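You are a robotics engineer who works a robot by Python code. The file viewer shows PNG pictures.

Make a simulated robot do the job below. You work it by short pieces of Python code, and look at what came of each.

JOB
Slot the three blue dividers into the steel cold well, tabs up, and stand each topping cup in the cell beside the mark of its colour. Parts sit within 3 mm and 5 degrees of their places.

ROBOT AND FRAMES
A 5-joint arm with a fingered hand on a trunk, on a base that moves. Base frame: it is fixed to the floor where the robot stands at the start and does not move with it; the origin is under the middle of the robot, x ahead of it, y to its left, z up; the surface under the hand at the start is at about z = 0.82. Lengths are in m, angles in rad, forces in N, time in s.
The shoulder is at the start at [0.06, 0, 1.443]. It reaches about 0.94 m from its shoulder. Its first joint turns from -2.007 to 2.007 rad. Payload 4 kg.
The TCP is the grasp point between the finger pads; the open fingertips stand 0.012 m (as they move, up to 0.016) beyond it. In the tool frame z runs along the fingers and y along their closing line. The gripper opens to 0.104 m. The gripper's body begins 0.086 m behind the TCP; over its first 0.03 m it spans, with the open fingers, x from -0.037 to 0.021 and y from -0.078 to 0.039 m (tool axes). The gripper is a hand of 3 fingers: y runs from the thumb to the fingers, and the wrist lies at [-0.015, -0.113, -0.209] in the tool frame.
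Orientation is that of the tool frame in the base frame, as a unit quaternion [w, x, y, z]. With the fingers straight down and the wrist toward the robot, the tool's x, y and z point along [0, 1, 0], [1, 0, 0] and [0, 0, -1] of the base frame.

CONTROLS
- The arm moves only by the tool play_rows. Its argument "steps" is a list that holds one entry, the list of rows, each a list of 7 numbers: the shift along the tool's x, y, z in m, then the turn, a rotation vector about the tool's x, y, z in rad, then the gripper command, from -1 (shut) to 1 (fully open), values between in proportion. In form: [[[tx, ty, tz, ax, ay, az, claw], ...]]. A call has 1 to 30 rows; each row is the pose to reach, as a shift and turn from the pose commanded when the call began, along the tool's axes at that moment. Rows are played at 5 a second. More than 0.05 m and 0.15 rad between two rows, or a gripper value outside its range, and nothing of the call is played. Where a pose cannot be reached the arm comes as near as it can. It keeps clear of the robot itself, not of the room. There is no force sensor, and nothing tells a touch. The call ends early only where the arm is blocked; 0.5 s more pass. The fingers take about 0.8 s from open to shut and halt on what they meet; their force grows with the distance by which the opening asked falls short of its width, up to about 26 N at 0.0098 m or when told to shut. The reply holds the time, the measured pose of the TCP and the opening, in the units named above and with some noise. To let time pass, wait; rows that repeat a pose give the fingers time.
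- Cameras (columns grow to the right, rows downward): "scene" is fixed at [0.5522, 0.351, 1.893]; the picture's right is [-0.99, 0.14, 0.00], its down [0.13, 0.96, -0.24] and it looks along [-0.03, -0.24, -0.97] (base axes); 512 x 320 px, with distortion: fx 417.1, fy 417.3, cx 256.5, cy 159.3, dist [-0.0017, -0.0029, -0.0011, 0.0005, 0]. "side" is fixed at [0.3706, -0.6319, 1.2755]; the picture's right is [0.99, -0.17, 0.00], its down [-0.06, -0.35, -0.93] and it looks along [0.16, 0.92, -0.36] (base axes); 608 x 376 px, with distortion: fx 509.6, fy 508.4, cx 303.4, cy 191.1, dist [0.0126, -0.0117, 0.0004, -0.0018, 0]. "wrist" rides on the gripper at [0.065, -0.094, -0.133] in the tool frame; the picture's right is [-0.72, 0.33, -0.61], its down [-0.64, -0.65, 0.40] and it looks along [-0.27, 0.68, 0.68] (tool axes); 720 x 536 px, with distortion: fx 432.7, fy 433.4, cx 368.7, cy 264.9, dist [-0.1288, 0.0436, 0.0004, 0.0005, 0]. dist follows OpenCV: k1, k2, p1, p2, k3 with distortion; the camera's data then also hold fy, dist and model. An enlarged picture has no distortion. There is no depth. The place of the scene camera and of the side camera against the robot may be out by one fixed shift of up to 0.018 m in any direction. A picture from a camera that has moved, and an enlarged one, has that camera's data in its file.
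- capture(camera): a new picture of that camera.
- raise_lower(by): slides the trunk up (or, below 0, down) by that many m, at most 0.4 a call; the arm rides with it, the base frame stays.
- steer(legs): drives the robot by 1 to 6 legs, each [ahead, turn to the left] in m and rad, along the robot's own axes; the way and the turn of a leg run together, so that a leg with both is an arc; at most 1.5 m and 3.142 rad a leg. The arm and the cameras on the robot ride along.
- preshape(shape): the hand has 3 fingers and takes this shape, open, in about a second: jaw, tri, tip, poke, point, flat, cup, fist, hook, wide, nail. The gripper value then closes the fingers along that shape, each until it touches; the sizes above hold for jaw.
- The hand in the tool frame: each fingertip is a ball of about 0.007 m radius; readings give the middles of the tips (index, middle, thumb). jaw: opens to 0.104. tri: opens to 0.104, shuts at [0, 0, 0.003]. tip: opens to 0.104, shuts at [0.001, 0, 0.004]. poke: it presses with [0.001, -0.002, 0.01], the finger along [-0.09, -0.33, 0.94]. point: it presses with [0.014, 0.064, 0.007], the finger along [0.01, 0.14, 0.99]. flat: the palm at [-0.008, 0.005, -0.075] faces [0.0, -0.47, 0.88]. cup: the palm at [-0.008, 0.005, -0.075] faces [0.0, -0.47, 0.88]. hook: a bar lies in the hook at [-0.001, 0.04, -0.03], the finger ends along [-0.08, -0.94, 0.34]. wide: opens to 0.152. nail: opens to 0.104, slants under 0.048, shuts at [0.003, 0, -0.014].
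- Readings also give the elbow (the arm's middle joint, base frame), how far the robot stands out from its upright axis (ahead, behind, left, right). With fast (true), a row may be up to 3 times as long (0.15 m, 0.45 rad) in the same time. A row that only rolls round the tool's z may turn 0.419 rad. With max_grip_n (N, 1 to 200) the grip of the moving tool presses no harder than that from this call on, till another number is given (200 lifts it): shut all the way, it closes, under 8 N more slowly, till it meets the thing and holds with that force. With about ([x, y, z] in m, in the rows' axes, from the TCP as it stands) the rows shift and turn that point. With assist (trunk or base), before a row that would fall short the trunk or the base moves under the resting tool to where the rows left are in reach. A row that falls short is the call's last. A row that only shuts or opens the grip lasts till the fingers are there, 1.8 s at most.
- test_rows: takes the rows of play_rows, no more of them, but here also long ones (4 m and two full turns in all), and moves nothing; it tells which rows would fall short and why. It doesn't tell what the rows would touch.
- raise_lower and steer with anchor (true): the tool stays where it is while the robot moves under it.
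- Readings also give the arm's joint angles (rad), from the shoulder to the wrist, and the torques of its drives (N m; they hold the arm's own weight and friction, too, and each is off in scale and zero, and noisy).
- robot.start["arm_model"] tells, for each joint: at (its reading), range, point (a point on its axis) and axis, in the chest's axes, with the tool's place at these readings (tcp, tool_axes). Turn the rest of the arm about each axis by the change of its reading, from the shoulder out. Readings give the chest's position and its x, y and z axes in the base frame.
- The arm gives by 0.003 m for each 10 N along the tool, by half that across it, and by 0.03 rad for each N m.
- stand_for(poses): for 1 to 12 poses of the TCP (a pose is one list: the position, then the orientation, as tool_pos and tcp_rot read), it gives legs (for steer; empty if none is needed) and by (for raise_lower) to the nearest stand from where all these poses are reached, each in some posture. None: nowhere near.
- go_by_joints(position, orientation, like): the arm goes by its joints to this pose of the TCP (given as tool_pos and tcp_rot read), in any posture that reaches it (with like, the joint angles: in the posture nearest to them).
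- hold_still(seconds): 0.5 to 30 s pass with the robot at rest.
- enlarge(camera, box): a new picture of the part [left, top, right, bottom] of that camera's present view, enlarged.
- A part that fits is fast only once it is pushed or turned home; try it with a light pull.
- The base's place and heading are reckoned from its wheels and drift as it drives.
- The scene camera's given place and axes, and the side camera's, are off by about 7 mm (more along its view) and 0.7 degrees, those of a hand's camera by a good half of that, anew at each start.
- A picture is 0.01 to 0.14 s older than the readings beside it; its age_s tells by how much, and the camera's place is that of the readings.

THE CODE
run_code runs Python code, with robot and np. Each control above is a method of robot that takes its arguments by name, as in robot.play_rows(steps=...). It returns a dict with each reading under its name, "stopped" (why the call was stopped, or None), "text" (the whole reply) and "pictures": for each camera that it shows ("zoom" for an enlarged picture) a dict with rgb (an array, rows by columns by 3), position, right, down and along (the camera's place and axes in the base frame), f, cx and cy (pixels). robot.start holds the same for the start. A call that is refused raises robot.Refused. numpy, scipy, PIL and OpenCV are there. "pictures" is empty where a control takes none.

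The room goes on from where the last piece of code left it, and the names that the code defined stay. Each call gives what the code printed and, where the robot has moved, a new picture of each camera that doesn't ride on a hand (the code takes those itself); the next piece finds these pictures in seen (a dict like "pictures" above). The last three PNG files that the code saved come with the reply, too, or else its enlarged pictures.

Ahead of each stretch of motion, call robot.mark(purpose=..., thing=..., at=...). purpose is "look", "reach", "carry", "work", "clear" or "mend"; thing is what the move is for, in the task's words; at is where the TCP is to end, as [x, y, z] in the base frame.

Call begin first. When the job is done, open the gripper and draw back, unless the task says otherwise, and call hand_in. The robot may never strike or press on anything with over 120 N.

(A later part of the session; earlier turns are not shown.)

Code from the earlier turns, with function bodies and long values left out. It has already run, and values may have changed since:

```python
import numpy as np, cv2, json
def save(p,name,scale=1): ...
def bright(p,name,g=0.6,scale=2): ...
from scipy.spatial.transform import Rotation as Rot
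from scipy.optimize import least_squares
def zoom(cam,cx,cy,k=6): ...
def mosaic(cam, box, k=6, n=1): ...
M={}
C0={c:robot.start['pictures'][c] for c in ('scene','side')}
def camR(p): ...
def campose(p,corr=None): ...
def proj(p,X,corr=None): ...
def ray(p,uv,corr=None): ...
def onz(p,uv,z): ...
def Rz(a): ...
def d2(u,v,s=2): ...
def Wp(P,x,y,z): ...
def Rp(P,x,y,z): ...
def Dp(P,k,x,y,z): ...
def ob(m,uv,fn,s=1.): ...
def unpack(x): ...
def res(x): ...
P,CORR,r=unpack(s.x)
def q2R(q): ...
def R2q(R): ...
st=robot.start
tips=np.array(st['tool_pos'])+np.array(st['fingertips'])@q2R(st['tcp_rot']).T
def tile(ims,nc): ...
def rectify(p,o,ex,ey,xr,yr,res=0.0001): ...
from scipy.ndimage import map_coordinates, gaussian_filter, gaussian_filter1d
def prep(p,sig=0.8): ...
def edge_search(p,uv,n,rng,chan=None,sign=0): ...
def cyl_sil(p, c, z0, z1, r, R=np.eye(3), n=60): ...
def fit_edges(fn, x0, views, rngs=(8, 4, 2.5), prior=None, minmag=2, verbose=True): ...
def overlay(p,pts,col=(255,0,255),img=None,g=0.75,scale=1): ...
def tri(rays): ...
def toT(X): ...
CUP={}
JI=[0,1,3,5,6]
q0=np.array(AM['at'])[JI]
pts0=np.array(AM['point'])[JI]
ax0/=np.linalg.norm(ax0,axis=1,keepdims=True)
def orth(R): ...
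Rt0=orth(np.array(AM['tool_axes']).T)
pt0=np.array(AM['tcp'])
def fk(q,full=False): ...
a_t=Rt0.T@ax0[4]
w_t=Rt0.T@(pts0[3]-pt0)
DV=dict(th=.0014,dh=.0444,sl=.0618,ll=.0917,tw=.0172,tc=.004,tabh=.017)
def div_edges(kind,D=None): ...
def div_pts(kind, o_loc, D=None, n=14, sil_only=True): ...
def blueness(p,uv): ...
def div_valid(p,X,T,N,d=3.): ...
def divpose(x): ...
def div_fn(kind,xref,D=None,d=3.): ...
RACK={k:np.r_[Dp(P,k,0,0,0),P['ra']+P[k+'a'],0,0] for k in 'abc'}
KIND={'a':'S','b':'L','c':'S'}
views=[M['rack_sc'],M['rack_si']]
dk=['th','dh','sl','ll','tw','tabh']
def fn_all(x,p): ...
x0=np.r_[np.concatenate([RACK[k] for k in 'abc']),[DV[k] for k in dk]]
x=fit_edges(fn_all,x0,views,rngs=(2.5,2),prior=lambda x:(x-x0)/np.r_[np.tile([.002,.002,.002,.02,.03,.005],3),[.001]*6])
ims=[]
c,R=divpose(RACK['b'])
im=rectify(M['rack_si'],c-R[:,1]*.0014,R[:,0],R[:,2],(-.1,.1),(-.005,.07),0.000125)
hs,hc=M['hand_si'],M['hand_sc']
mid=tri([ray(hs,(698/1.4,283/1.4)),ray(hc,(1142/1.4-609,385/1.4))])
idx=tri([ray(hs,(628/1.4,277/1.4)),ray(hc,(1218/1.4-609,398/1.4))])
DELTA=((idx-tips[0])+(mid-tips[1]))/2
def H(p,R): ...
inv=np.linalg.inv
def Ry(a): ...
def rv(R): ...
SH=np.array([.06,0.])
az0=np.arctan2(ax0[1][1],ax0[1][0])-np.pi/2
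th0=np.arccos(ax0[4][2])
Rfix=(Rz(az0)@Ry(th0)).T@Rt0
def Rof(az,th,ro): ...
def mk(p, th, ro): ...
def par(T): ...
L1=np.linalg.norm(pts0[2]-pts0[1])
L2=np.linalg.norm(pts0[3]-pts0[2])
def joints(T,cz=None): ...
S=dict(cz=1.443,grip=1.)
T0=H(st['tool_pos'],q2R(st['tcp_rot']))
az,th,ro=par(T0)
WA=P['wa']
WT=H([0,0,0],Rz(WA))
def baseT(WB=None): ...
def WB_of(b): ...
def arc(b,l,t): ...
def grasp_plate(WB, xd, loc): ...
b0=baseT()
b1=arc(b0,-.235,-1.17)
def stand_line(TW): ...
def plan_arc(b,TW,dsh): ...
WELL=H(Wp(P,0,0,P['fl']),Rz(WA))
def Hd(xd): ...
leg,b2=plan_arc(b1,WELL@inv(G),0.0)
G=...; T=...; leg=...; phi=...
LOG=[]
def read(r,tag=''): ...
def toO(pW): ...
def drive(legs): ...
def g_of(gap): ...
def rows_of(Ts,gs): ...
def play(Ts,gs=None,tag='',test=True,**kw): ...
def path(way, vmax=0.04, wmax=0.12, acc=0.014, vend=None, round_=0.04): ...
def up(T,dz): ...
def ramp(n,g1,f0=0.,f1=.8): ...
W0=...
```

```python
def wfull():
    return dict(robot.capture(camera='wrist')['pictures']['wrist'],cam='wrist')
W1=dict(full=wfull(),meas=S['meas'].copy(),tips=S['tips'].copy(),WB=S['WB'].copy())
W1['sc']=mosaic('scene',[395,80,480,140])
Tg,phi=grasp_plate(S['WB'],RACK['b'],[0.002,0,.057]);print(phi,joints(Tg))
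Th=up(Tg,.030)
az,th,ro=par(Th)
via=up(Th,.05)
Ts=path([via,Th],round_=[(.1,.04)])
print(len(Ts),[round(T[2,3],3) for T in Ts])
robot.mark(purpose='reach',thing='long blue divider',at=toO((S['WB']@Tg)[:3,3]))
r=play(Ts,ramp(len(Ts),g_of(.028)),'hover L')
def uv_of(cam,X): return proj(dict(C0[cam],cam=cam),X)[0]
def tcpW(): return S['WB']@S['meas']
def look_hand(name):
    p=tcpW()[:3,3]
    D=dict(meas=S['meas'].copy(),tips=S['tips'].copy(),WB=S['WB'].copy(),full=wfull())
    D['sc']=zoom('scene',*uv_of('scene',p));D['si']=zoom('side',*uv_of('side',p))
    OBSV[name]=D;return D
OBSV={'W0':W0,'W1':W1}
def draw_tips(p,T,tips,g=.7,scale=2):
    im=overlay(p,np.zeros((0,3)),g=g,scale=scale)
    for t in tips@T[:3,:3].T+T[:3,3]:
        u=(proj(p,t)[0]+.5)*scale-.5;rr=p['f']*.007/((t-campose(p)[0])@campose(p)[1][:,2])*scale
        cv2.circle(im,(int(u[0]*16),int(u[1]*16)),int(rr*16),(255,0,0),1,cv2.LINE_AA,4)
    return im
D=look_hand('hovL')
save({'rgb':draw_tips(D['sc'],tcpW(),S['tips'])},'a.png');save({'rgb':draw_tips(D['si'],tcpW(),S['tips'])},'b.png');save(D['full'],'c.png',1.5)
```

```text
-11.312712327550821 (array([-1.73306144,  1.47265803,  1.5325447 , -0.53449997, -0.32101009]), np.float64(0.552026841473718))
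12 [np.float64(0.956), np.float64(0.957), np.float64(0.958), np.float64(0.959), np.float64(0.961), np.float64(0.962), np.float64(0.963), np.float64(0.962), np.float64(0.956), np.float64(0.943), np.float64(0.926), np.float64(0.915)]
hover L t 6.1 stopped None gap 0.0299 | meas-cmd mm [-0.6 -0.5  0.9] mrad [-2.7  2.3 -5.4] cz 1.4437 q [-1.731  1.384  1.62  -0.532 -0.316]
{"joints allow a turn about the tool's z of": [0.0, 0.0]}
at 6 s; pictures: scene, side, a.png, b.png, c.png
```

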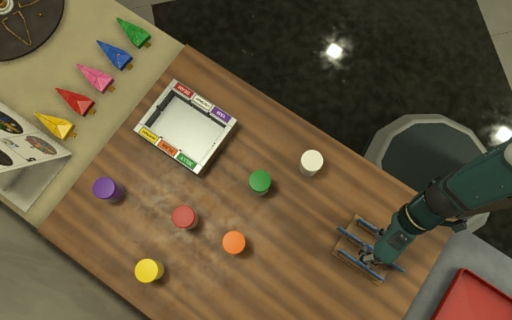

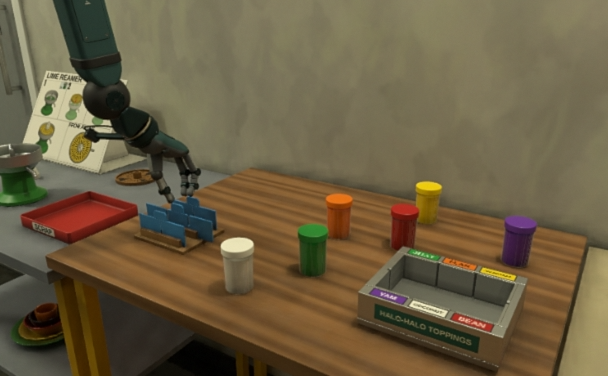

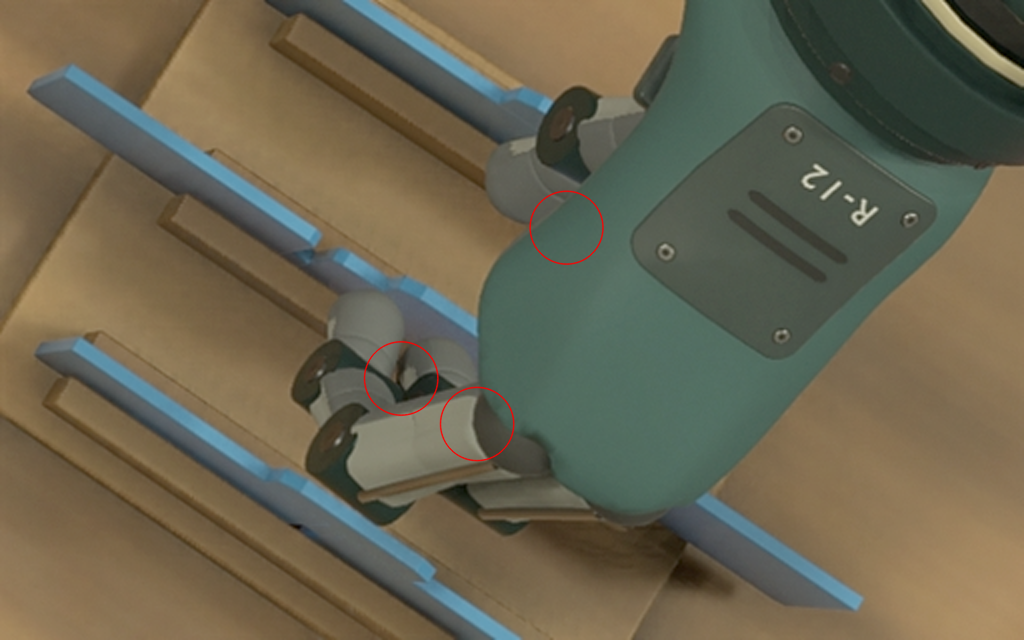

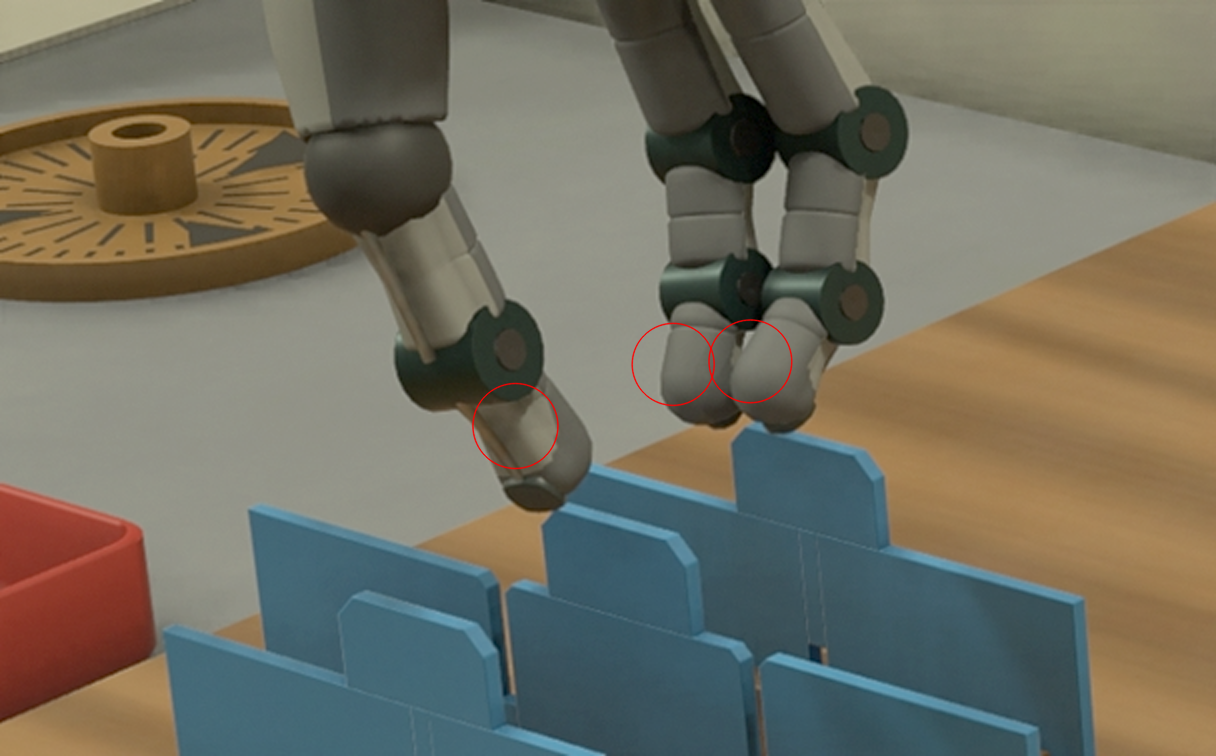

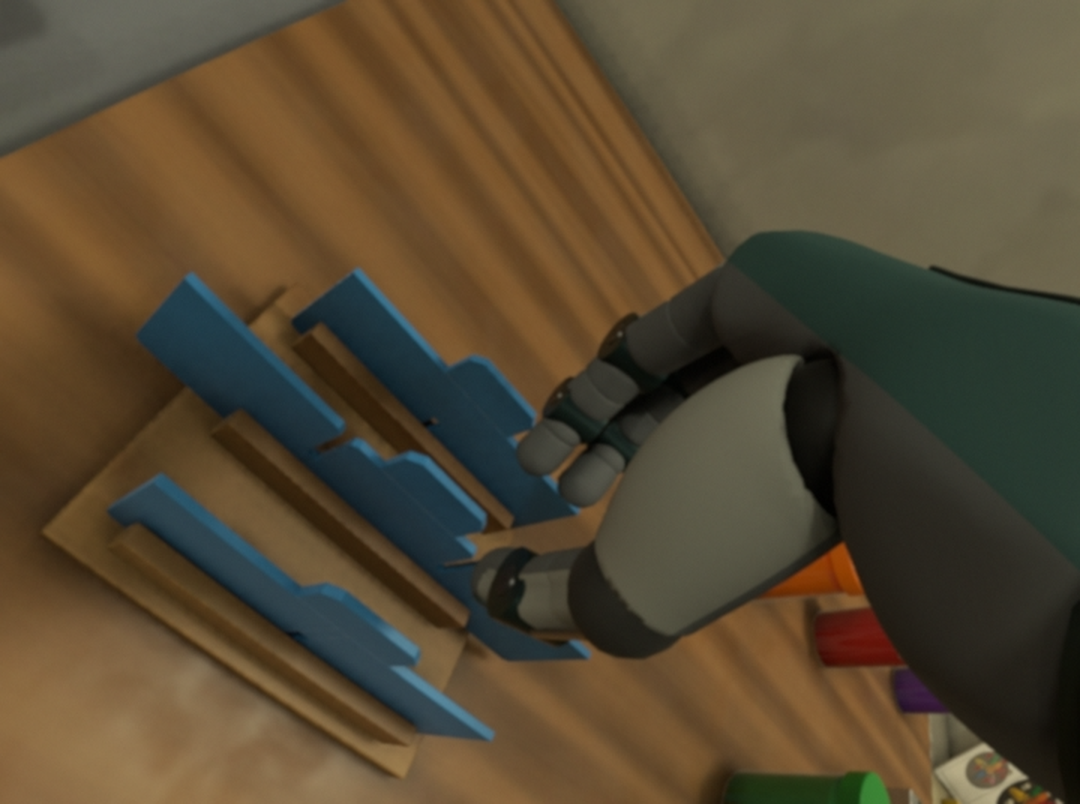

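```python
D=OBSV['hovL']
def setpose(p,T):
    p['position']=T[:3,3].copy();p['right'],p['down'],p['along']=T[:3,0].copy(),T[:3,1].copy(),T[:3,2].copy();return p
def getpose(p): return H(*campose(p))
X0=H([.065,-.094,-.133],orth(np.array([[-.72,.33,-.61],[-.64,-.65,.40],[-.27,.68,.68]]).T))
w=robot.start['pictures']['wrist'];Xs=inv(T0)@H(w['position'],camR(w));print(Xs[:3,3],rv(Xs[:3,:3].T@X0[:3,:3]))
X0=Xs
D['wz']=mosaic('wrist',[20,160,440,536],k=2.5)
D['wt']=zoom('wrist',370,345,4)
print(D['wz']['rgb'].shape,D['wz']['f'])
save(D['wz'],'a.png');bright(D['wt'],'b.png',.7,1.5)
mid=tri([ray(D['sc'],d2(366,329)),ray(D['si'],d2(772,384))]);thb=tri([ray(D['sc'],d2(523,184)),ray(D['si'],d2(549,459))])
tw=S['tips']@tcpW()[:3,:3].T+tcpW()[:3,3]
print(toT(mid-tw[1]),toT(thb-tw[2]),S['tips'])
```

```text
[ 0.06578184 -0.09526643 -0.13324603] [-0.00215116 -0.00388909 -0.00222995]
(938, 1047, 3) 981.1
[ 0.00975343 -0.00448106 -0.00082749] [ 0.01045611 -0.00296057 -0.0027521 ] [[ 0.0062  0.0197  0.0037]
 [-0.0111  0.0213  0.0036]
 [ 0.     -0.0211  0.0015]]
at 6 s; pictures: a.png, b.png
```

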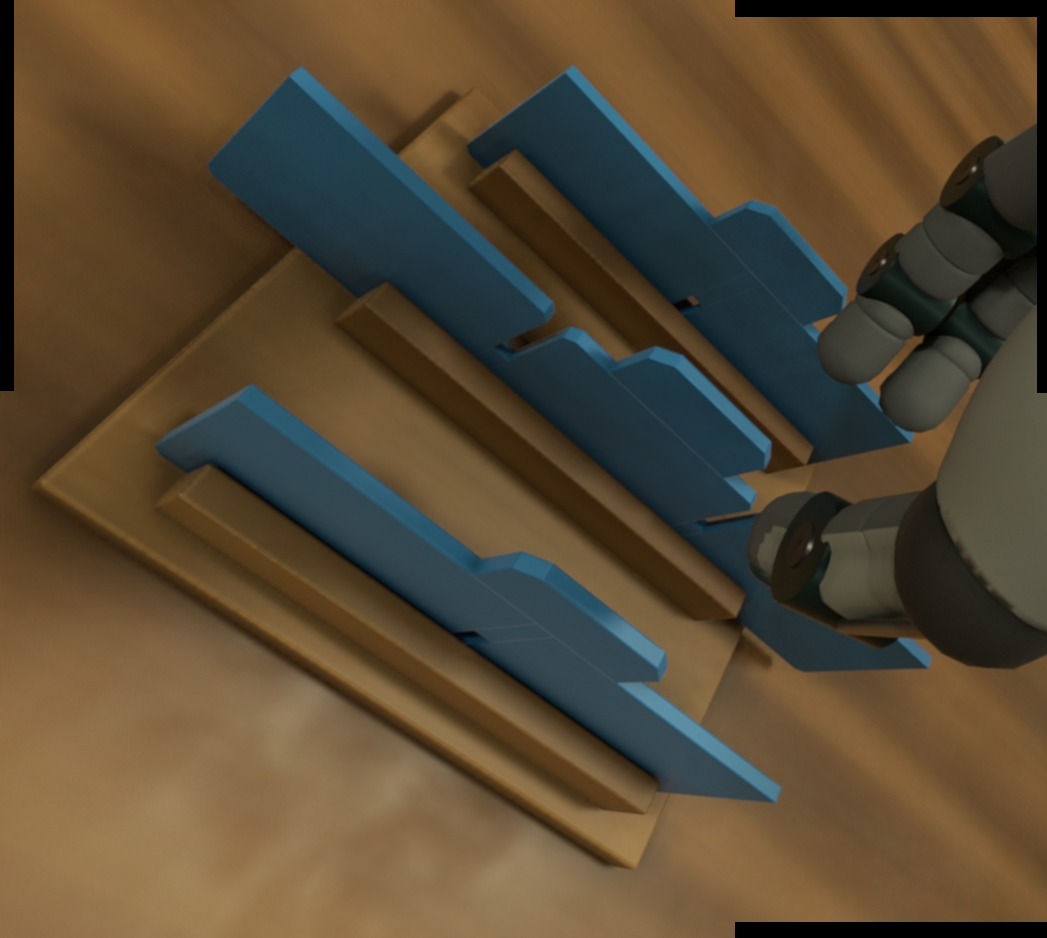

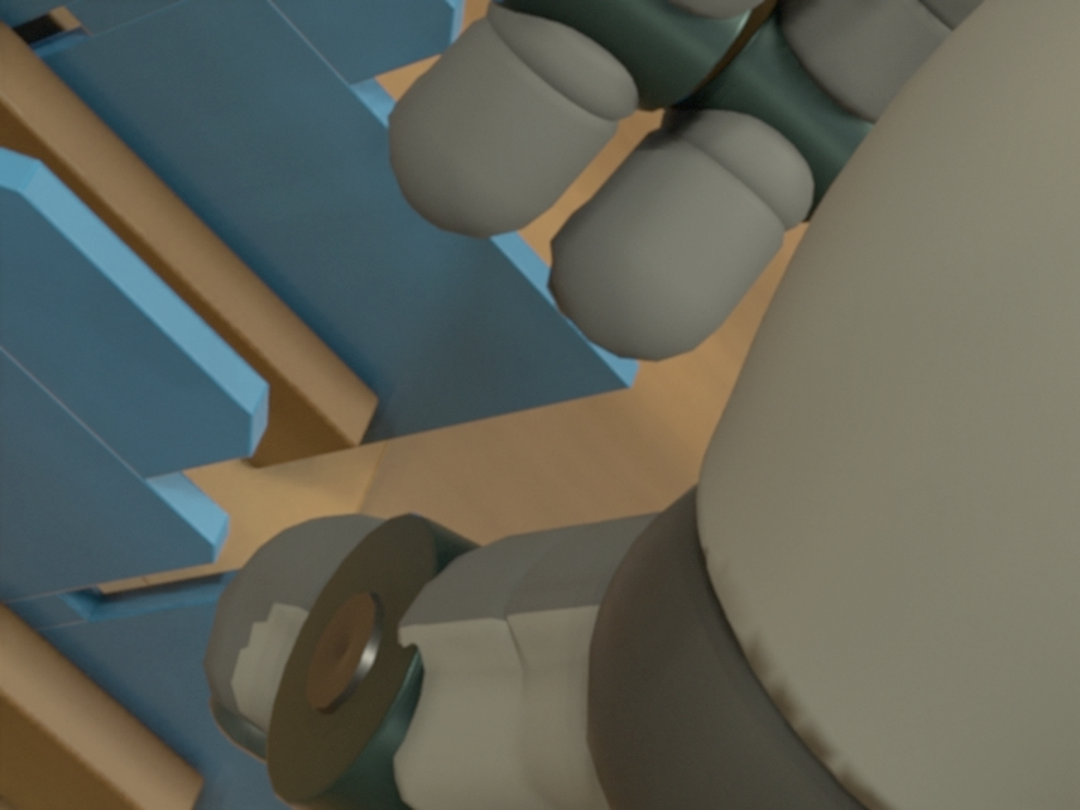

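```python
def div_valid(p,X,T,N,d=3.):
    uv=proj(p,X);t=proj(p,X+T*1e-4)-uv;t/=np.linalg.norm(t,axis=1,keepdims=True)
    n=np.stack([t[:,1],-t[:,0]],1);nn=proj(p,X+N*1e-4)-uv
    n*=np.sign((n*nn).sum(1))[:,None]
    bi,bo=blueness(p,uv-n*d),blueness(p,uv+n*d)
    return (bi>0.10)&(bo<0.03)&(bi-bo>.2)
def dT(x,c): return H(c+x[:3],Rot.from_rotvec(x[3:6]).as_matrix())@H(-c,np.eye(3))
def rack_model(ks):
    def model(o):
        Xs,Ts,Ns=[],[],[]
        for k in ks:
            c,R=divpose(RACK[k]);X,T,N=div_pts(KIND[k],R.T@(o-c))
            Xs.append(c+X@R.T);Ts.append(T@R.T);Ns.append(N@R.T)
        return np.concatenate(Xs),np.concatenate(Ts),np.concatenate(Ns)
    return model
def pnp_edges(ps,model,rngs=(6,3,2),valid=div_valid,prior=None):
    T=getpose(ps[0]);X,Tn,N=model(T[:3,3]);c=X.mean(0)
    def fn(x,p):
        A=dT(x,c);Xw,Tw,Nw=X@A[:3,:3].T+A[:3,3],Tn@A[:3,:3].T,N@A[:3,:3].T
        return Xw,Tw,(valid(p,Xw,Tw,Nw,fn.d) if valid else None)
    x=np.zeros(6)
    for i,rng in enumerate(rngs):
        fn.d=rng+1.
        x=fit_edges(fn,x,ps,rngs=(rng,),prior=prior,verbose=i==len(rngs)-1)
    Tn_=inv(dT(x,c))@T
    for p in ps:setpose(p,Tn_)
    return Tn_
def pnp_pts(p,pairs):
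    T=getpose(p)
    def f(x):
        q=setpose(dict(p),T@H(x[:3],Rot.from_rotvec(x[3:]).as_matrix()))
        return np.concatenate([proj(q,X)[0]-uv for X,uv in pairs])
    s=least_squares(f,np.zeros(6),x_scale=1e-2);setpose(p,T@H(s.x[:3],Rot.from_rotvec(s.x[3:]).as_matrix()));print('pnp',s.fun.round(1))
def DP(k,x,y,z): c,R=divpose(RACK[k]);return c+R@np.array([x,y,z])
p=setpose(D['wz'],tcpW()@X0);t=DV['th'];h=DV['dh']
pnp_pts(p,[(DP('b',-DV['ll'],t,h),(303,67)),(DP('b',DV['ll'],-t,h),(929,667)),(DP('a',-DV['sl'],t,h),(251,385)),(DP('a',DV['sl'],-t,h),(778,801)),(DP('c',-DV['sl'],t,h),(574,65)),(DP('c',DV['sl'],-t,h),(909,442)),(DP('b',-DV['ll'],-t,.002),(208,165))])
Tc=pnp_edges([p],rack_model('abc'),rngs=(4,2.5,2))
X,Tn,N=rack_model('abc')(Tc[:3,3]);save({'rgb':overlay(p,X[div_valid(p,X,Tn,N)])},'a.png')
D['Tc']=Tc;setpose(D['wt'],Tc)
TW=Tc@inv(X0);print('tool by nominal hand-eye minus reckoned',toT(TW[:3,3]-tcpW()[:3,3]).round(4),toT(rv(TW[:3,:3]@tcpW()[:3,:3].T)).round(4))
def dd(u,v): return d2(u,v,1.5)
idx=tri([ray(D['wt'],dd(478,147)),ray(D['si'],d2(702,385))])
rays=[[ray(D['wt'],dd(642,273)),ray(D['sc'],d2(366,329)),ray(D['si'],d2(772,384))],[ray(D['wt'],dd(478,147)),ray(D['si'],d2(702,385)),ray(D['sc'],d2(440,375))],[ray(D['wt'],dd(328,640)),ray(D['sc'],d2(523,184)),ray(D['si'],d2(549,459))]]
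for rr,j in zip(rays,(1,0,2)):
    c=tri(rr);print(j,'resid',[round(float(np.linalg.norm(np.cross(c-o,d)))*1e3,2) for o,d in rr],toT(c-tw[j]).round(4),'in tool(nominal he)',(inv(TW)@np.r_[c,1])[:3].round(4),S['tips'][j])
```

```text
pnp [-0.7  0.3 -0.2  0.2  2.2 -0.5 -1.4  1.  -1.4 -0.5  1.8 -0.5 -0.4  0. ]
  edge fit: [('wrist', 217, 0.13)]
tool by nominal hand-eye minus reckoned [ 0.0122 -0.0068  0.0002] [-0.0009  0.0074 -0.0062]
1 resid [0.65, 0.7, 0.37] [ 0.0103 -0.0049 -0.0006] in tool(nominal he) [-0.009   0.0233  0.0039] [-0.0111  0.0213  0.0036]
0 resid [0.58, 0.08, 0.6] [ 0.0109 -0.0042 -0.0003] in tool(nominal he) [0.0077 0.0223 0.0039] [0.0062 0.0197 0.0037]
2 resid [0.31, 0.27, 0.09] [ 0.0106 -0.0032 -0.0027] in tool(nominal he) [ 0.002  -0.0175  0.0041] [ 0.     -0.0211  0.0015]
at 6 s; pictures: a.png
```

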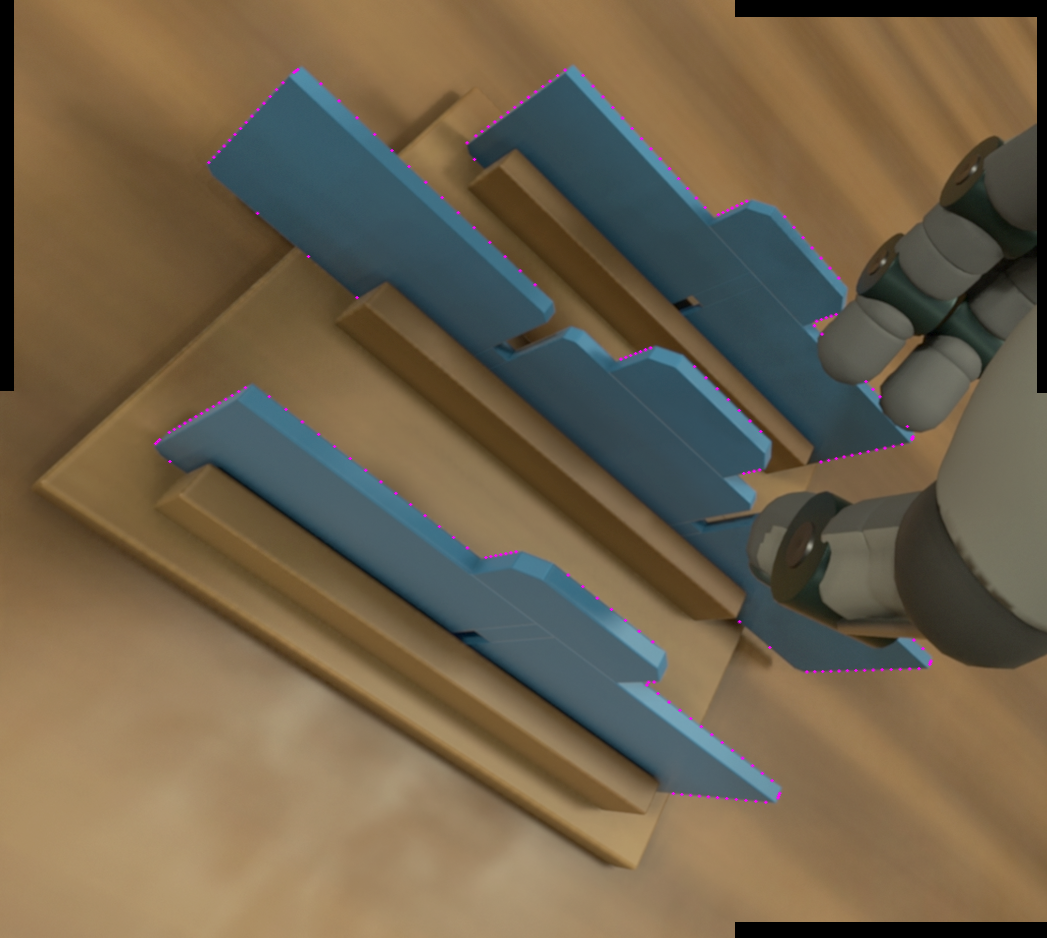

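```python
ps=[robot.capture(camera='wrist')['pictures']['wrist'] for _ in range(4)]
for p in ps: print(p['position'],p['right'],p['along'],p['age_s'])
print((S['OB']@S['meas']@X0)[:3,3])
p=setpose(W0['img'],H(DELTA,np.eye(3))@T0@X0)
X,Tn,N=rack_model('abc')(p['position']);im0=overlay(p,X,col=(255,255,0))
Tc0=pnp_edges([p],rack_model('abc'),rngs=(14,8,4,2))
X,Tn,N=rack_model('abc')(Tc0[:3,3]);save({'rgb':overlay(p,X[div_valid(p,X,Tn,N)],img=im0)},'a.png')
TW=Tc0@inv(X0);Tr=H(DELTA,np.eye(3))@T0
print('start: tool by nominal hand-eye minus reckoned',toT(TW[:3,3]-Tr[:3,3]).round(4),toT(rv(TW[:3,:3]@Tr[:3,:3].T)).round(4), (inv(Tr)@TW)[:3,3].round(4),rv((inv(Tr)@TW)[:3,:3]).round(4))
p=setpose(W1['full'],W1['WB']@W1['meas']@X0)
pts=np.array([Wp(P,sx*P['L'],sy*P['W'],P['H']) for sx in(-1,1) for sy in(-1,1)]+[CUP[k][:3] for k in CUP])
save({'rgb':overlay(p,pts,scale=1.5)},'b.png')
```

```text
[0.1581 0.3594 1.035 ] [ 0.6533 -0.1579  0.7405] [ 0.7532  0.2343 -0.6147] 0.093
[0.1581 0.3594 1.035 ] [ 0.6533 -0.1579  0.7405] [ 0.7532  0.2343 -0.6147] 0.093
[0.1581 0.3594 1.035 ] [ 0.6533 -0.1579  0.7405] [ 0.7532  0.2343 -0.6147] 0.093
[0.1581 0.3594 1.035 ] [ 0.6533 -0.1579  0.7405] [ 0.7532  0.2343 -0.6147] 0.093
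[0.15849372 0.36036745 1.0345986 ]
  edge fit: [('wrist', 59, 0.15)]
start: tool by nominal hand-eye minus reckoned [ 0.0038 -0.0036 -0.0003] [-0.0035  0.0061  0.0093] [-0.0022 -0.0042 -0.0021] [ 0.0014  0.0105 -0.0048]
at 6 s; pictures: a.png, b.png
```

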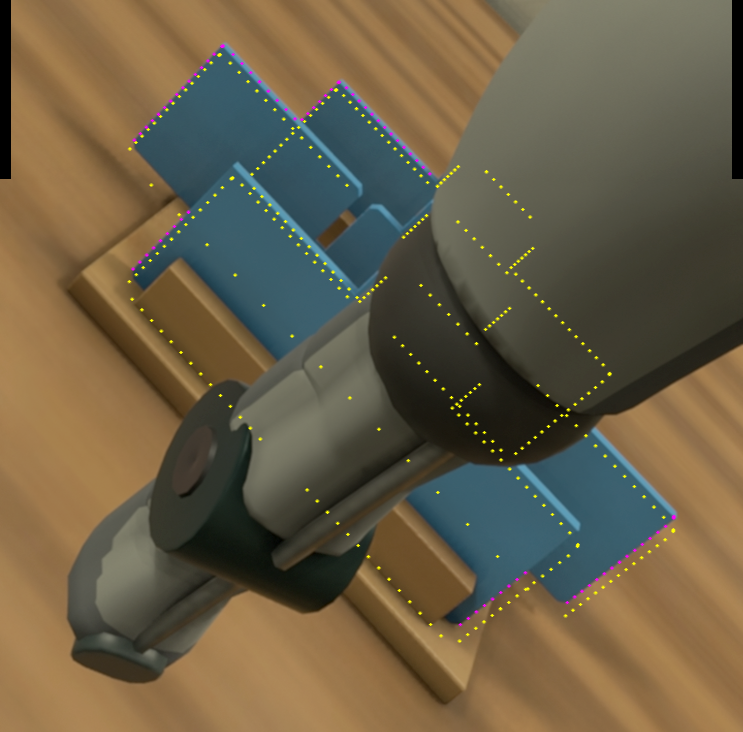

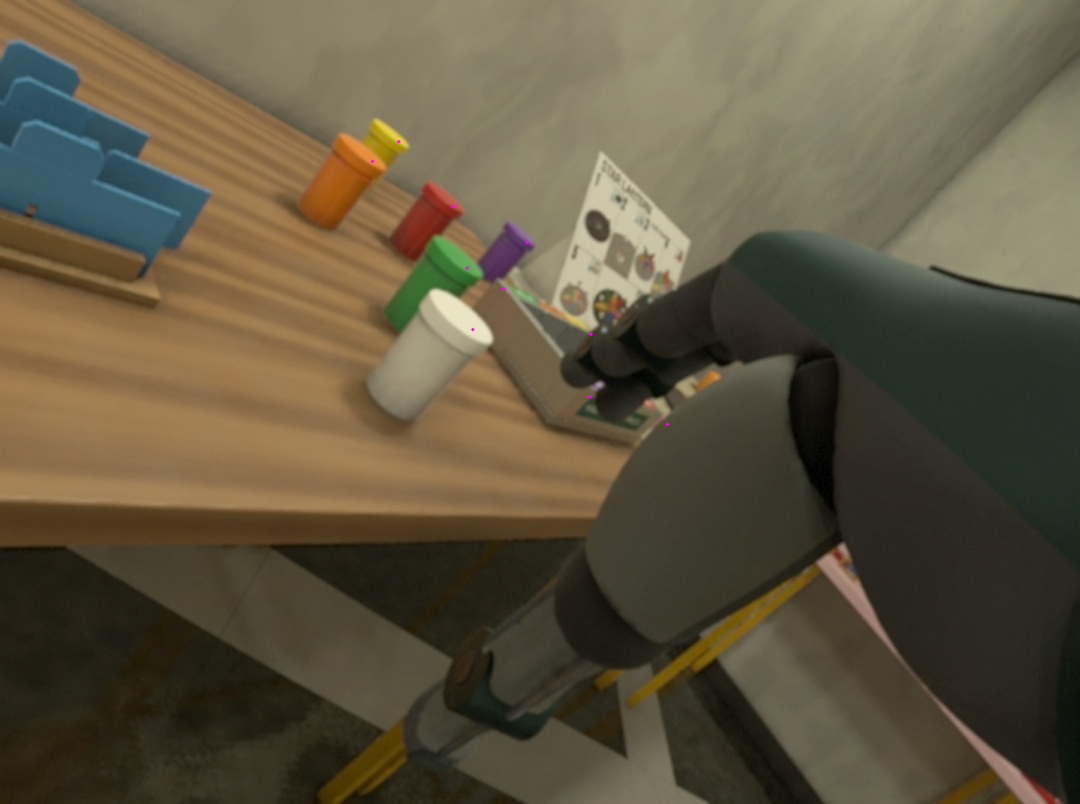

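```python
LID=dict(r=.0267,h=.0121)
def lids_model(ks,p):
    def model(o):
        Xs,Ts=[],[]
        for k in ks:
            X,T,near=cyl_sil(p,CUP[k][:3],-LID['h'],-.0004,LID['r'],n=40)
            Xs.append(X[~near]);Ts.append(T[~near])
        X=np.concatenate(Xs);return X,np.concatenate(Ts),np.tile([0,0,1.],(len(X),1))
    return model
p=W1['full']
pnp_pts(p,[(CUP[k][:3],dd(*uv)) for k,uv in dict(white=(461,319),green=(458,258),orange=(363,154),red=(446,199),yellow=(391,134),purple=(522,235)).items()]+[(DP('a',DV['sl'],-t,h),dd(179,213)),(DP('b',DV['ll'],-t,h),dd(210,192)),(Rp(P,P['RL'],-P['RW'],0),dd(158,305)),(Wp(P,-P['L'],-P['W'],0),dd(548,426))])
m1=rack_model('abc');m2=lids_model(['white','orange','red','yellow','purple'],p)
n1=len(m1(p['position'])[0])
def both(o): return tuple(np.concatenate(z) for z in zip(m1(o),m2(o)))
def vboth(p,X,T,N,d): return np.r_[div_valid(p,X[:n1],T[:n1],N[:n1],d),np.ones(len(X)-n1,bool)]
Tc1=pnp_edges([p],both,rngs=(3,2,1.5),valid=vboth)
X,Tn,N=both(Tc1[:3,3]);save({'rgb':overlay(p,X[vboth(p,X,Tn,N,2.5)],scale=2)[:700,:1000]},'a.png')
# hand-eye data: (stand id, tool in the robot's frame, camera in the world, sigma m, sigma rad)
HE=[(0,T0,Tc0,.001,.003),(1,W1['meas'],Tc1,.001,.002),(1,OBSV['hovL']['meas'],OBSV['hovL']['Tc'],.0006,.002)]
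D=OBSV['hovL']
TIPO=[(D['Tc'],S['tips'][1],tri(rays[0]),.0006),(D['Tc'],S['tips'][0],tri(rays[1]),.0006),(D['Tc'],S['tips'][2],tri(rays[2]),.0015)]
tp0=np.array(st['fingertips'])
TIPO+=[(Tc0,tp0[0],tips[0]+np.array([-0.0087125,-0.01449501,-0.00189017]),.0012),(Tc0,tp0[1],tips[1]+np.array([-0.00875625,-0.01563521,-0.00186965]),.0012)]
WBS={0:H(DELTA,np.eye(3)),1:S['WB'].copy()}
def se3(x): return H(x[:3],Rot.from_rotvec(x[3:6]).as_matrix())
def solve_he(verbose=True):
    ids=sorted(WBS)
    def un(x):
        X=X0@se3(x[:6]);tilt=H([0,0,x[8]],Rot.from_rotvec([x[6],x[7],0]).as_matrix());B={}
        for n,i in enumerate(ids):
            v=x[9+3*n:12+3*n];W=WBS[i];yaw=np.arctan2(W[1,0],W[0,0])
            B[i]=H([.5,.2,.85],np.eye(3))@tilt@H([-.5,-.2,-.85],np.eye(3))@H([W[0,3]+v[0],W[1,3]+v[1],0],Rz(yaw+v[2]))
        return X,B
    def f(x):
        X,B=un(x);o=[x[:3]/.004,x[3:6]/.006,x[6:8]/.002,[x[8]/.01],x[9:]/.03]
        for i,Tm,Tc,sp,sr in HE:
            A=B[i]@Tm;C=Tc@inv(X);o+=[(A[:3,3]-C[:3,3])/sp,rv(A[:3,:3]@C[:3,:3].T)/sr]
        for Tc,tl,pw,sp in TIPO: o.append(((Tc@inv(X)@np.r_[tl,1])[:3]-pw)/sp)
        return np.concatenate(o)
    s=least_squares(f,np.zeros(9+3*len(ids)),x_scale=1e-3);X,B=un(s.x)
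    if verbose:
        print('x',s.x[:9].round(4),'sd',np.sqrt(np.diag(inv(s.jac.T@s.jac)))[:9].round(4));print('res',s.fun[9+3*len(ids):].round(1))
    return X,B
XH,B=solve_he();print(baseT(B[0]),baseT(B[1]),baseT())
S['WB']=B[1];S['stand']=1
print('tcp in plate frame',(inv(Hd(RACK['b']))@D['Tc']@inv(XH)).round(4))
```

```text
pnp [ 0.4 -1.7  0.2 -0.3  0.2 -1.1 -0.1 -0.3  0.5  0.7 -0.3  0.8  0.6  0.6
  1.1  0.3 -1.8  0.8 -0.8  0.1]
  edge fit: [('wrist', 170, 0.24)]
x [ 0.002   0.0015 -0.0017 -0.0057 -0.0049  0.008   0.0032 -0.     -0.0028] sd [0.0005 0.0005 0.0004 0.0022 0.0022 0.002  0.0015 0.0015 0.0007]
res [-0.   0.  -1.1 -0.   1.2 -0.   0.4 -0.4 -0.1 -2.3 -1.1  0.4 -0.2  0.2
  0.8  0.4  0.7 -0.8  1.4  0.5 -0.5 -0.1  0.2 -1.  -0.4 -0.5  1.2 -0.7
 -2.2  0.5 -0.7 -1.   0.5]
[ 0.00635482 -0.01544165  0.74741538] [-0.21083168 -0.05253593 -0.42058664] [-0.21942327 -0.05059895 -0.42057475]
tcp in plate frame [[-9.813e-01  3.900e-03  1.924e-01  1.200e-02]
 [ 4.000e-03  1.000e+00  3.000e-04 -4.300e-03]
 [-1.924e-01  1.100e-03 -9.813e-01  8.700e-02]
 [ 0.000e+00  0.000e+00  0.000e+00  1.000e+00]]
at 6 s; pictures: a.png
```

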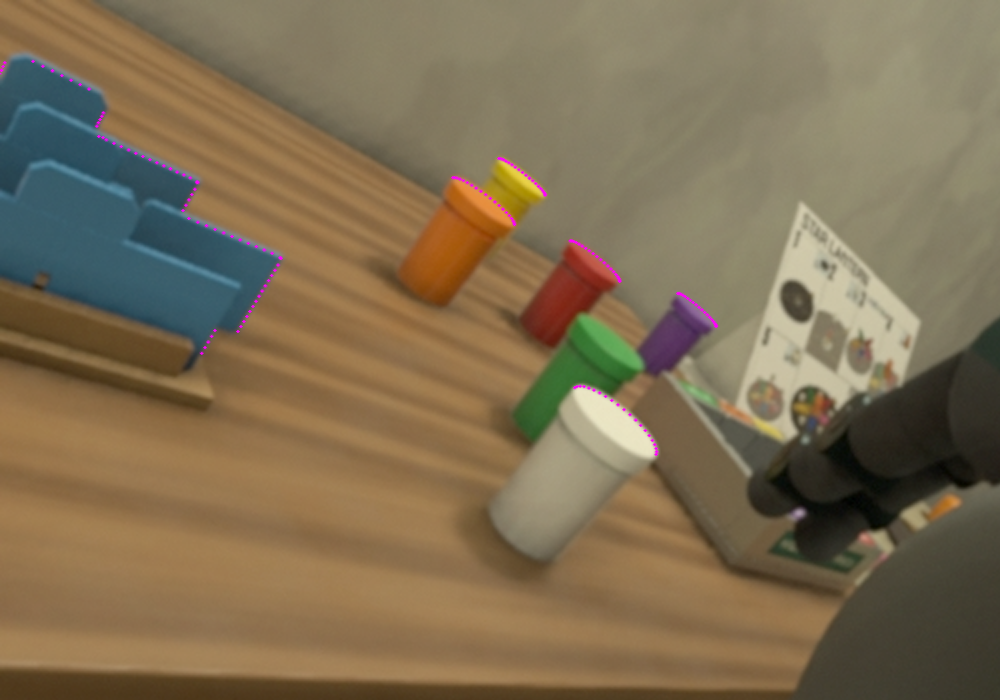

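```python
def WBeff(Tc):
    # base pose shifted so that the present command lands where the camera sees the tool
    W=S['WB'].copy();W[:3,3]+=(Tc@inv(XH))[:3,3]-(W@S['cmd'])[:3,3];return W
We=WBeff(D['Tc'])
Tg,phi=grasp_plate(We,RACK['b'],[-0.002,0.0004,.057]);print(phi,joints(Tg))
Ts=path([up(Tg,.016),Tg],vmax=.012,wmax=.05,acc=.008,round_=.008)
print(len(Ts))
robot.mark(purpose='reach',thing='long blue divider',at=toO((We@Tg)[:3,3]))
r=play(Ts,tag='at tab L')
def locate(model,box=[0,120,460,536],k=2.5,rngs=(8,4,2),valid=div_valid,guess=None):
    p=mosaic('wrist',box,k=k);setpose(p,S['WB']@S['meas']@XH if guess is None else guess)
    Tc=pnp_edges([p],model,rngs=rngs,valid=valid)
    A=S['WB']@S['meas'];C=Tc@inv(XH)
    print('  seen-reckoned mm',(toT(C[:3,3]-A[:3,3])*1e3).round(1),'mrad',(toT(rv(C[:3,:3]@A[:3,:3].T))*1e3).round(1))
    return p,Tc
p,Tc=locate(rack_model('abc'))
HE.append((S['stand'],S['meas'].copy(),Tc,.0006,.002))
Tp=inv(Hd(RACK['b']))@Tc@inv(XH);print(Tp.round(4));print('tips in plate',(S['tips']@Tp[:3,:3].T+Tp[:3,3]).round(4))
D=look_hand('atL');TW=Tc@inv(XH)
save({'rgb':draw_tips(D['sc'],TW,S['tips'])},'a.png');save({'rgb':draw_tips(D['si'],TW,S['tips'])},'b.png');save({'rgb':draw_tips(p,TW,S['tips'],scale=1)},'c.png')
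```

```text
-10.003761448443424 (array([-1.7578422 ,  1.4724529 ,  1.52505747, -0.51951913, -0.28944148]), np.float64(0.5536220929159165))
4
at tab L t 7.5 stopped None gap 0.0278 | meas-cmd mm [-1.  -0.8 -1.3] mrad [-1.3 -1.8  1.5] cz 1.4437 q [-1.756  1.473  1.527 -0.522 -0.293]
{"joints allow a turn about the tool's z of": [0.0, 0.0]}
  edge fit: [('wrist', 182, 0.13)]
  seen-reckoned mm [ 1.  -0.4  0.4] mrad [ 0.6 -2.2  1.1]
[[-9.842e-01 -2.500e-03  1.769e-01 -1.700e-03]
 [-2.700e-03  1.000e+00 -8.000e-04 -1.000e-04]
 [-1.769e-01 -1.300e-03 -9.842e-01  5.560e-02]
 [ 0.000e+00  0.000e+00  0.000e+00  1.000e+00]]
tips in plate [[-0.0069  0.0215  0.0506]
 [ 0.0101  0.0215  0.0542]
 [-0.0014 -0.0221  0.0528]]
at 8 s; pictures: scene, side, a.png, b.png, c.png
```

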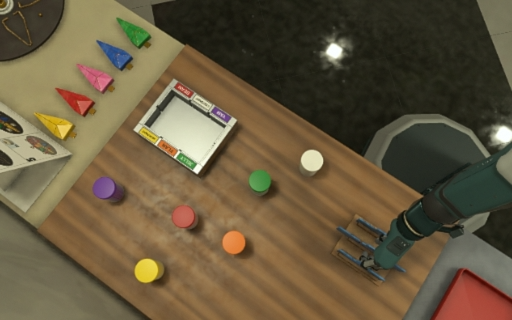

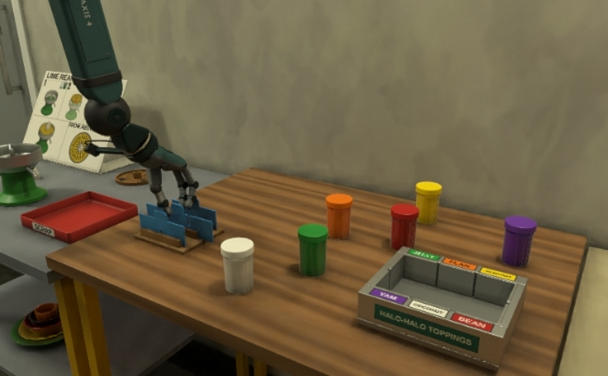

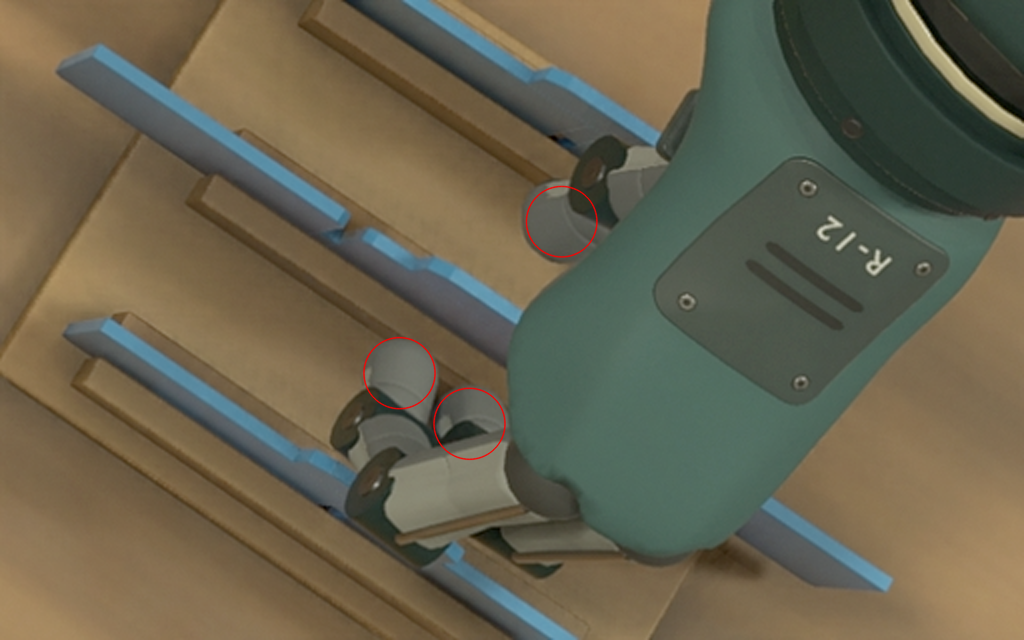

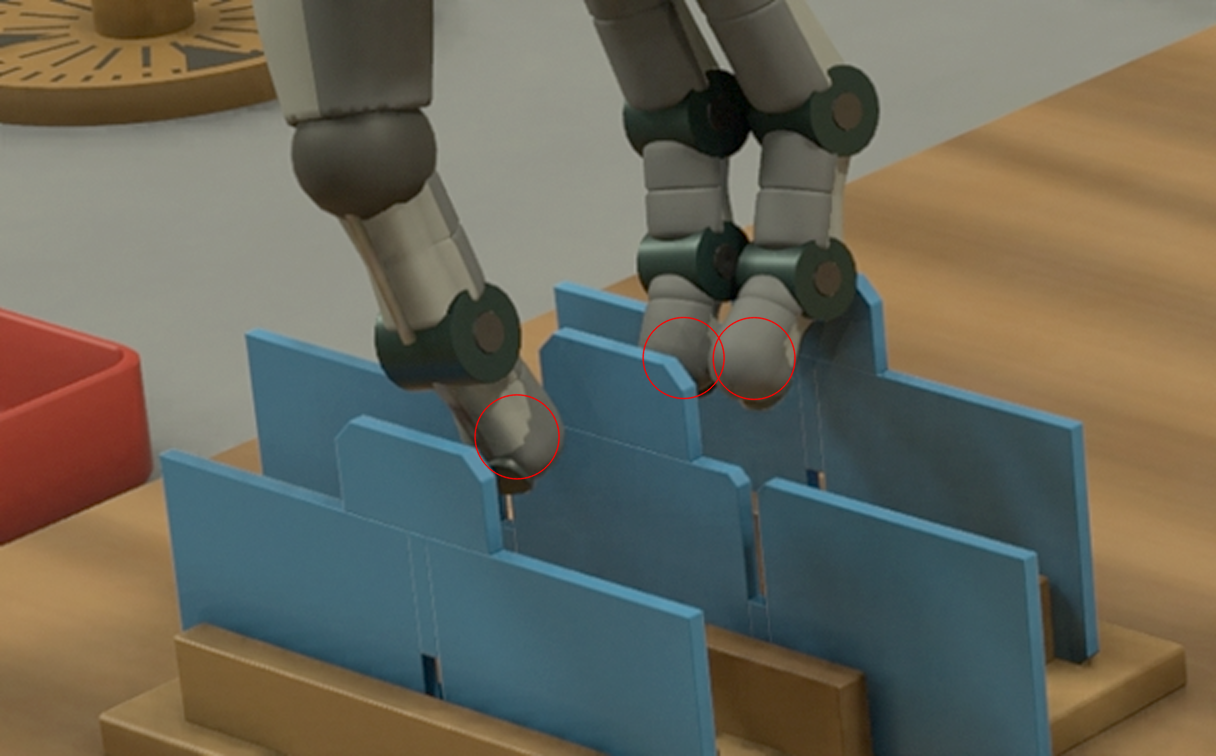

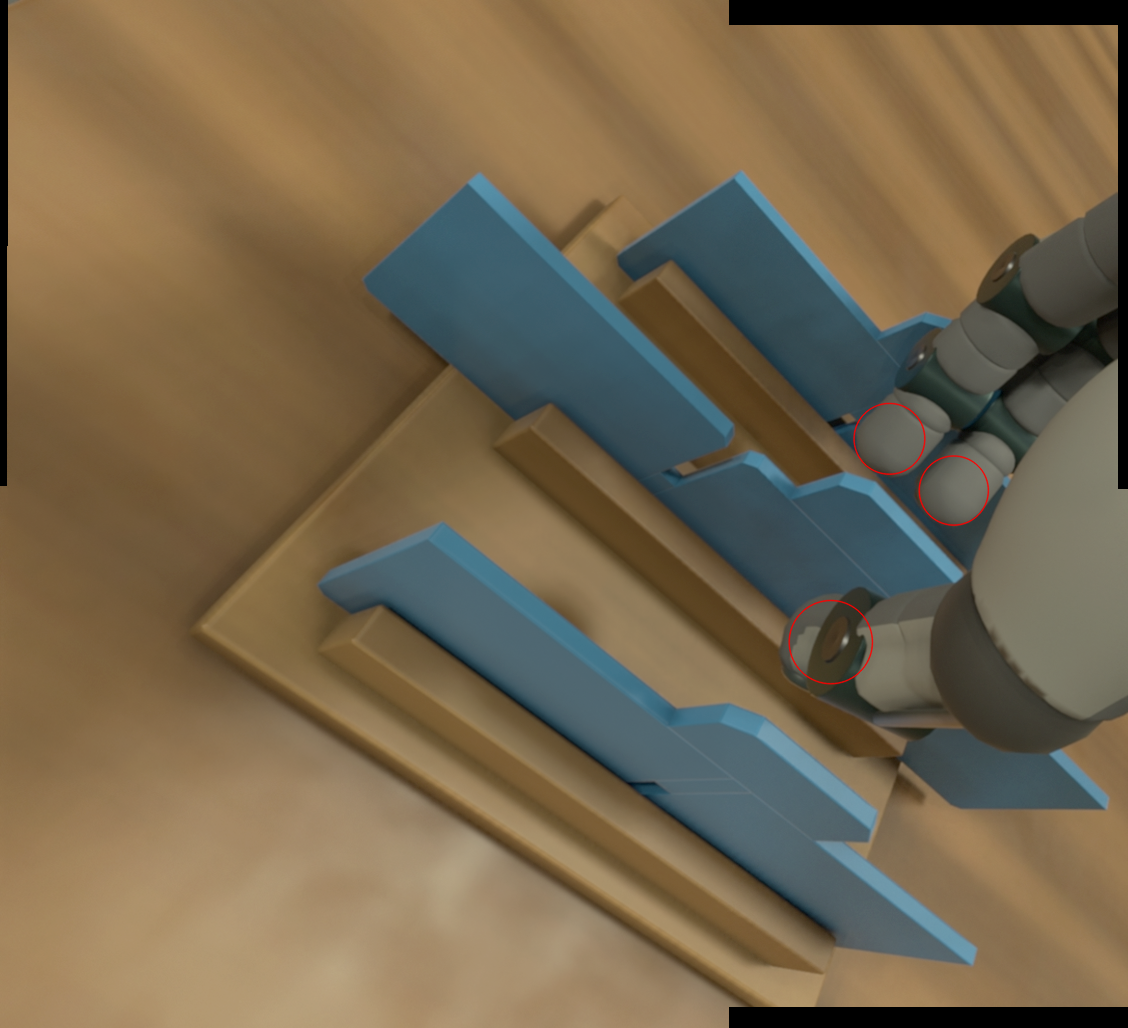

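```python
robot.mark(purpose='reach',thing='long blue divider',at=toO((We@Tg)[:3,3]))
r=play([S['cmd']],-1.,'grip L',max_grip_n=12)
print(S['tips'])
def hd2x(T):
    R=T[:3,:3];yaw=np.arctan2(R[1,0],R[0,0])
    s=least_squares(lambda v:rv(divpose(np.r_[0,0,0,v])[1].T@R),[yaw,0,0]);return np.r_[T[:3,3],s.x]
def fit_div(kind,T,views,rngs=(8,4,2),psig=None):
    x=hd2x(T);x0=x.copy()
    for i,rng in enumerate(rngs):
        x=fit_edges(div_fn(kind,x,d=rng+1.),x,views,rngs=(rng,),verbose=i==len(rngs)-1,prior=lambda x:(x-x0)/(np.array([.005,.005,.005,.05,.08,.08]) if psig is None else psig))
    return Hd(x)
def show_div(p,kind,T,img=None,scale=1):
    X,Tn,N=div_pts(kind,T[:3,:3].T@(campose(p)[0]-T[:3,3]));R=T[:3,:3]
    Xw=X@R.T+T[:3,3];v=div_valid(p,Xw,Tn@R.T,N@R.T)
    im=overlay(p,Xw[v],img=img,scale=scale);return overlay(p,Xw[~v],col=(255,255,0),img=im,scale=scale)
def rel(A,Bm):
    E=inv(A)@Bm;return 'mm %s deg %s'%((E[:3,3]*1e3).round(2),np.degrees(rv(E[:3,:3])).round(2))
p,Tc=locate(rack_model('ac'))
sc=mosaic('scene',[328,210,410,288]);si=mosaic('side',[130,192,230,256])
Td=fit_div('L',Hd(RACK['b']),[p,sc,si]);print('plate moved',rel(Hd(RACK['b']),Td))
save({'rgb':show_div(p,'L',Td)},'a.png');save({'rgb':show_div(si,'L',Td,scale=2)},'b.png')
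```

```text
grip L t 9.1 stopped None gap 0.0003 | meas-cmd mm [-1.2 -0.7 -1.1] mrad [ 0.1 -0.3  1.6] cz 1.4437 q [-1.756  1.473  1.527 -0.522 -0.293]
{"joints allow a turn about the tool's z of": [0.0, 0.0]}
[[ 0.0059  0.006   0.0044]
 [-0.0114  0.005   0.0041]
 [-0.0002 -0.0075  0.0031]]
  edge fit: [('wrist', 113, 0.2)]
  seen-reckoned mm [ 0.9 -0.5  1. ] mrad [-5.   3.8  4.3]
  edge fit: [('wrist', 75, 0.17), ('scene', 55, 0.21), ('side', 49, 0.18)]
plate moved mm [-0.06 -0.46  0.37] deg [ 0.75 -0.38 -0.03]
at 9 s; pictures: scene, side, a.png, b.png
```

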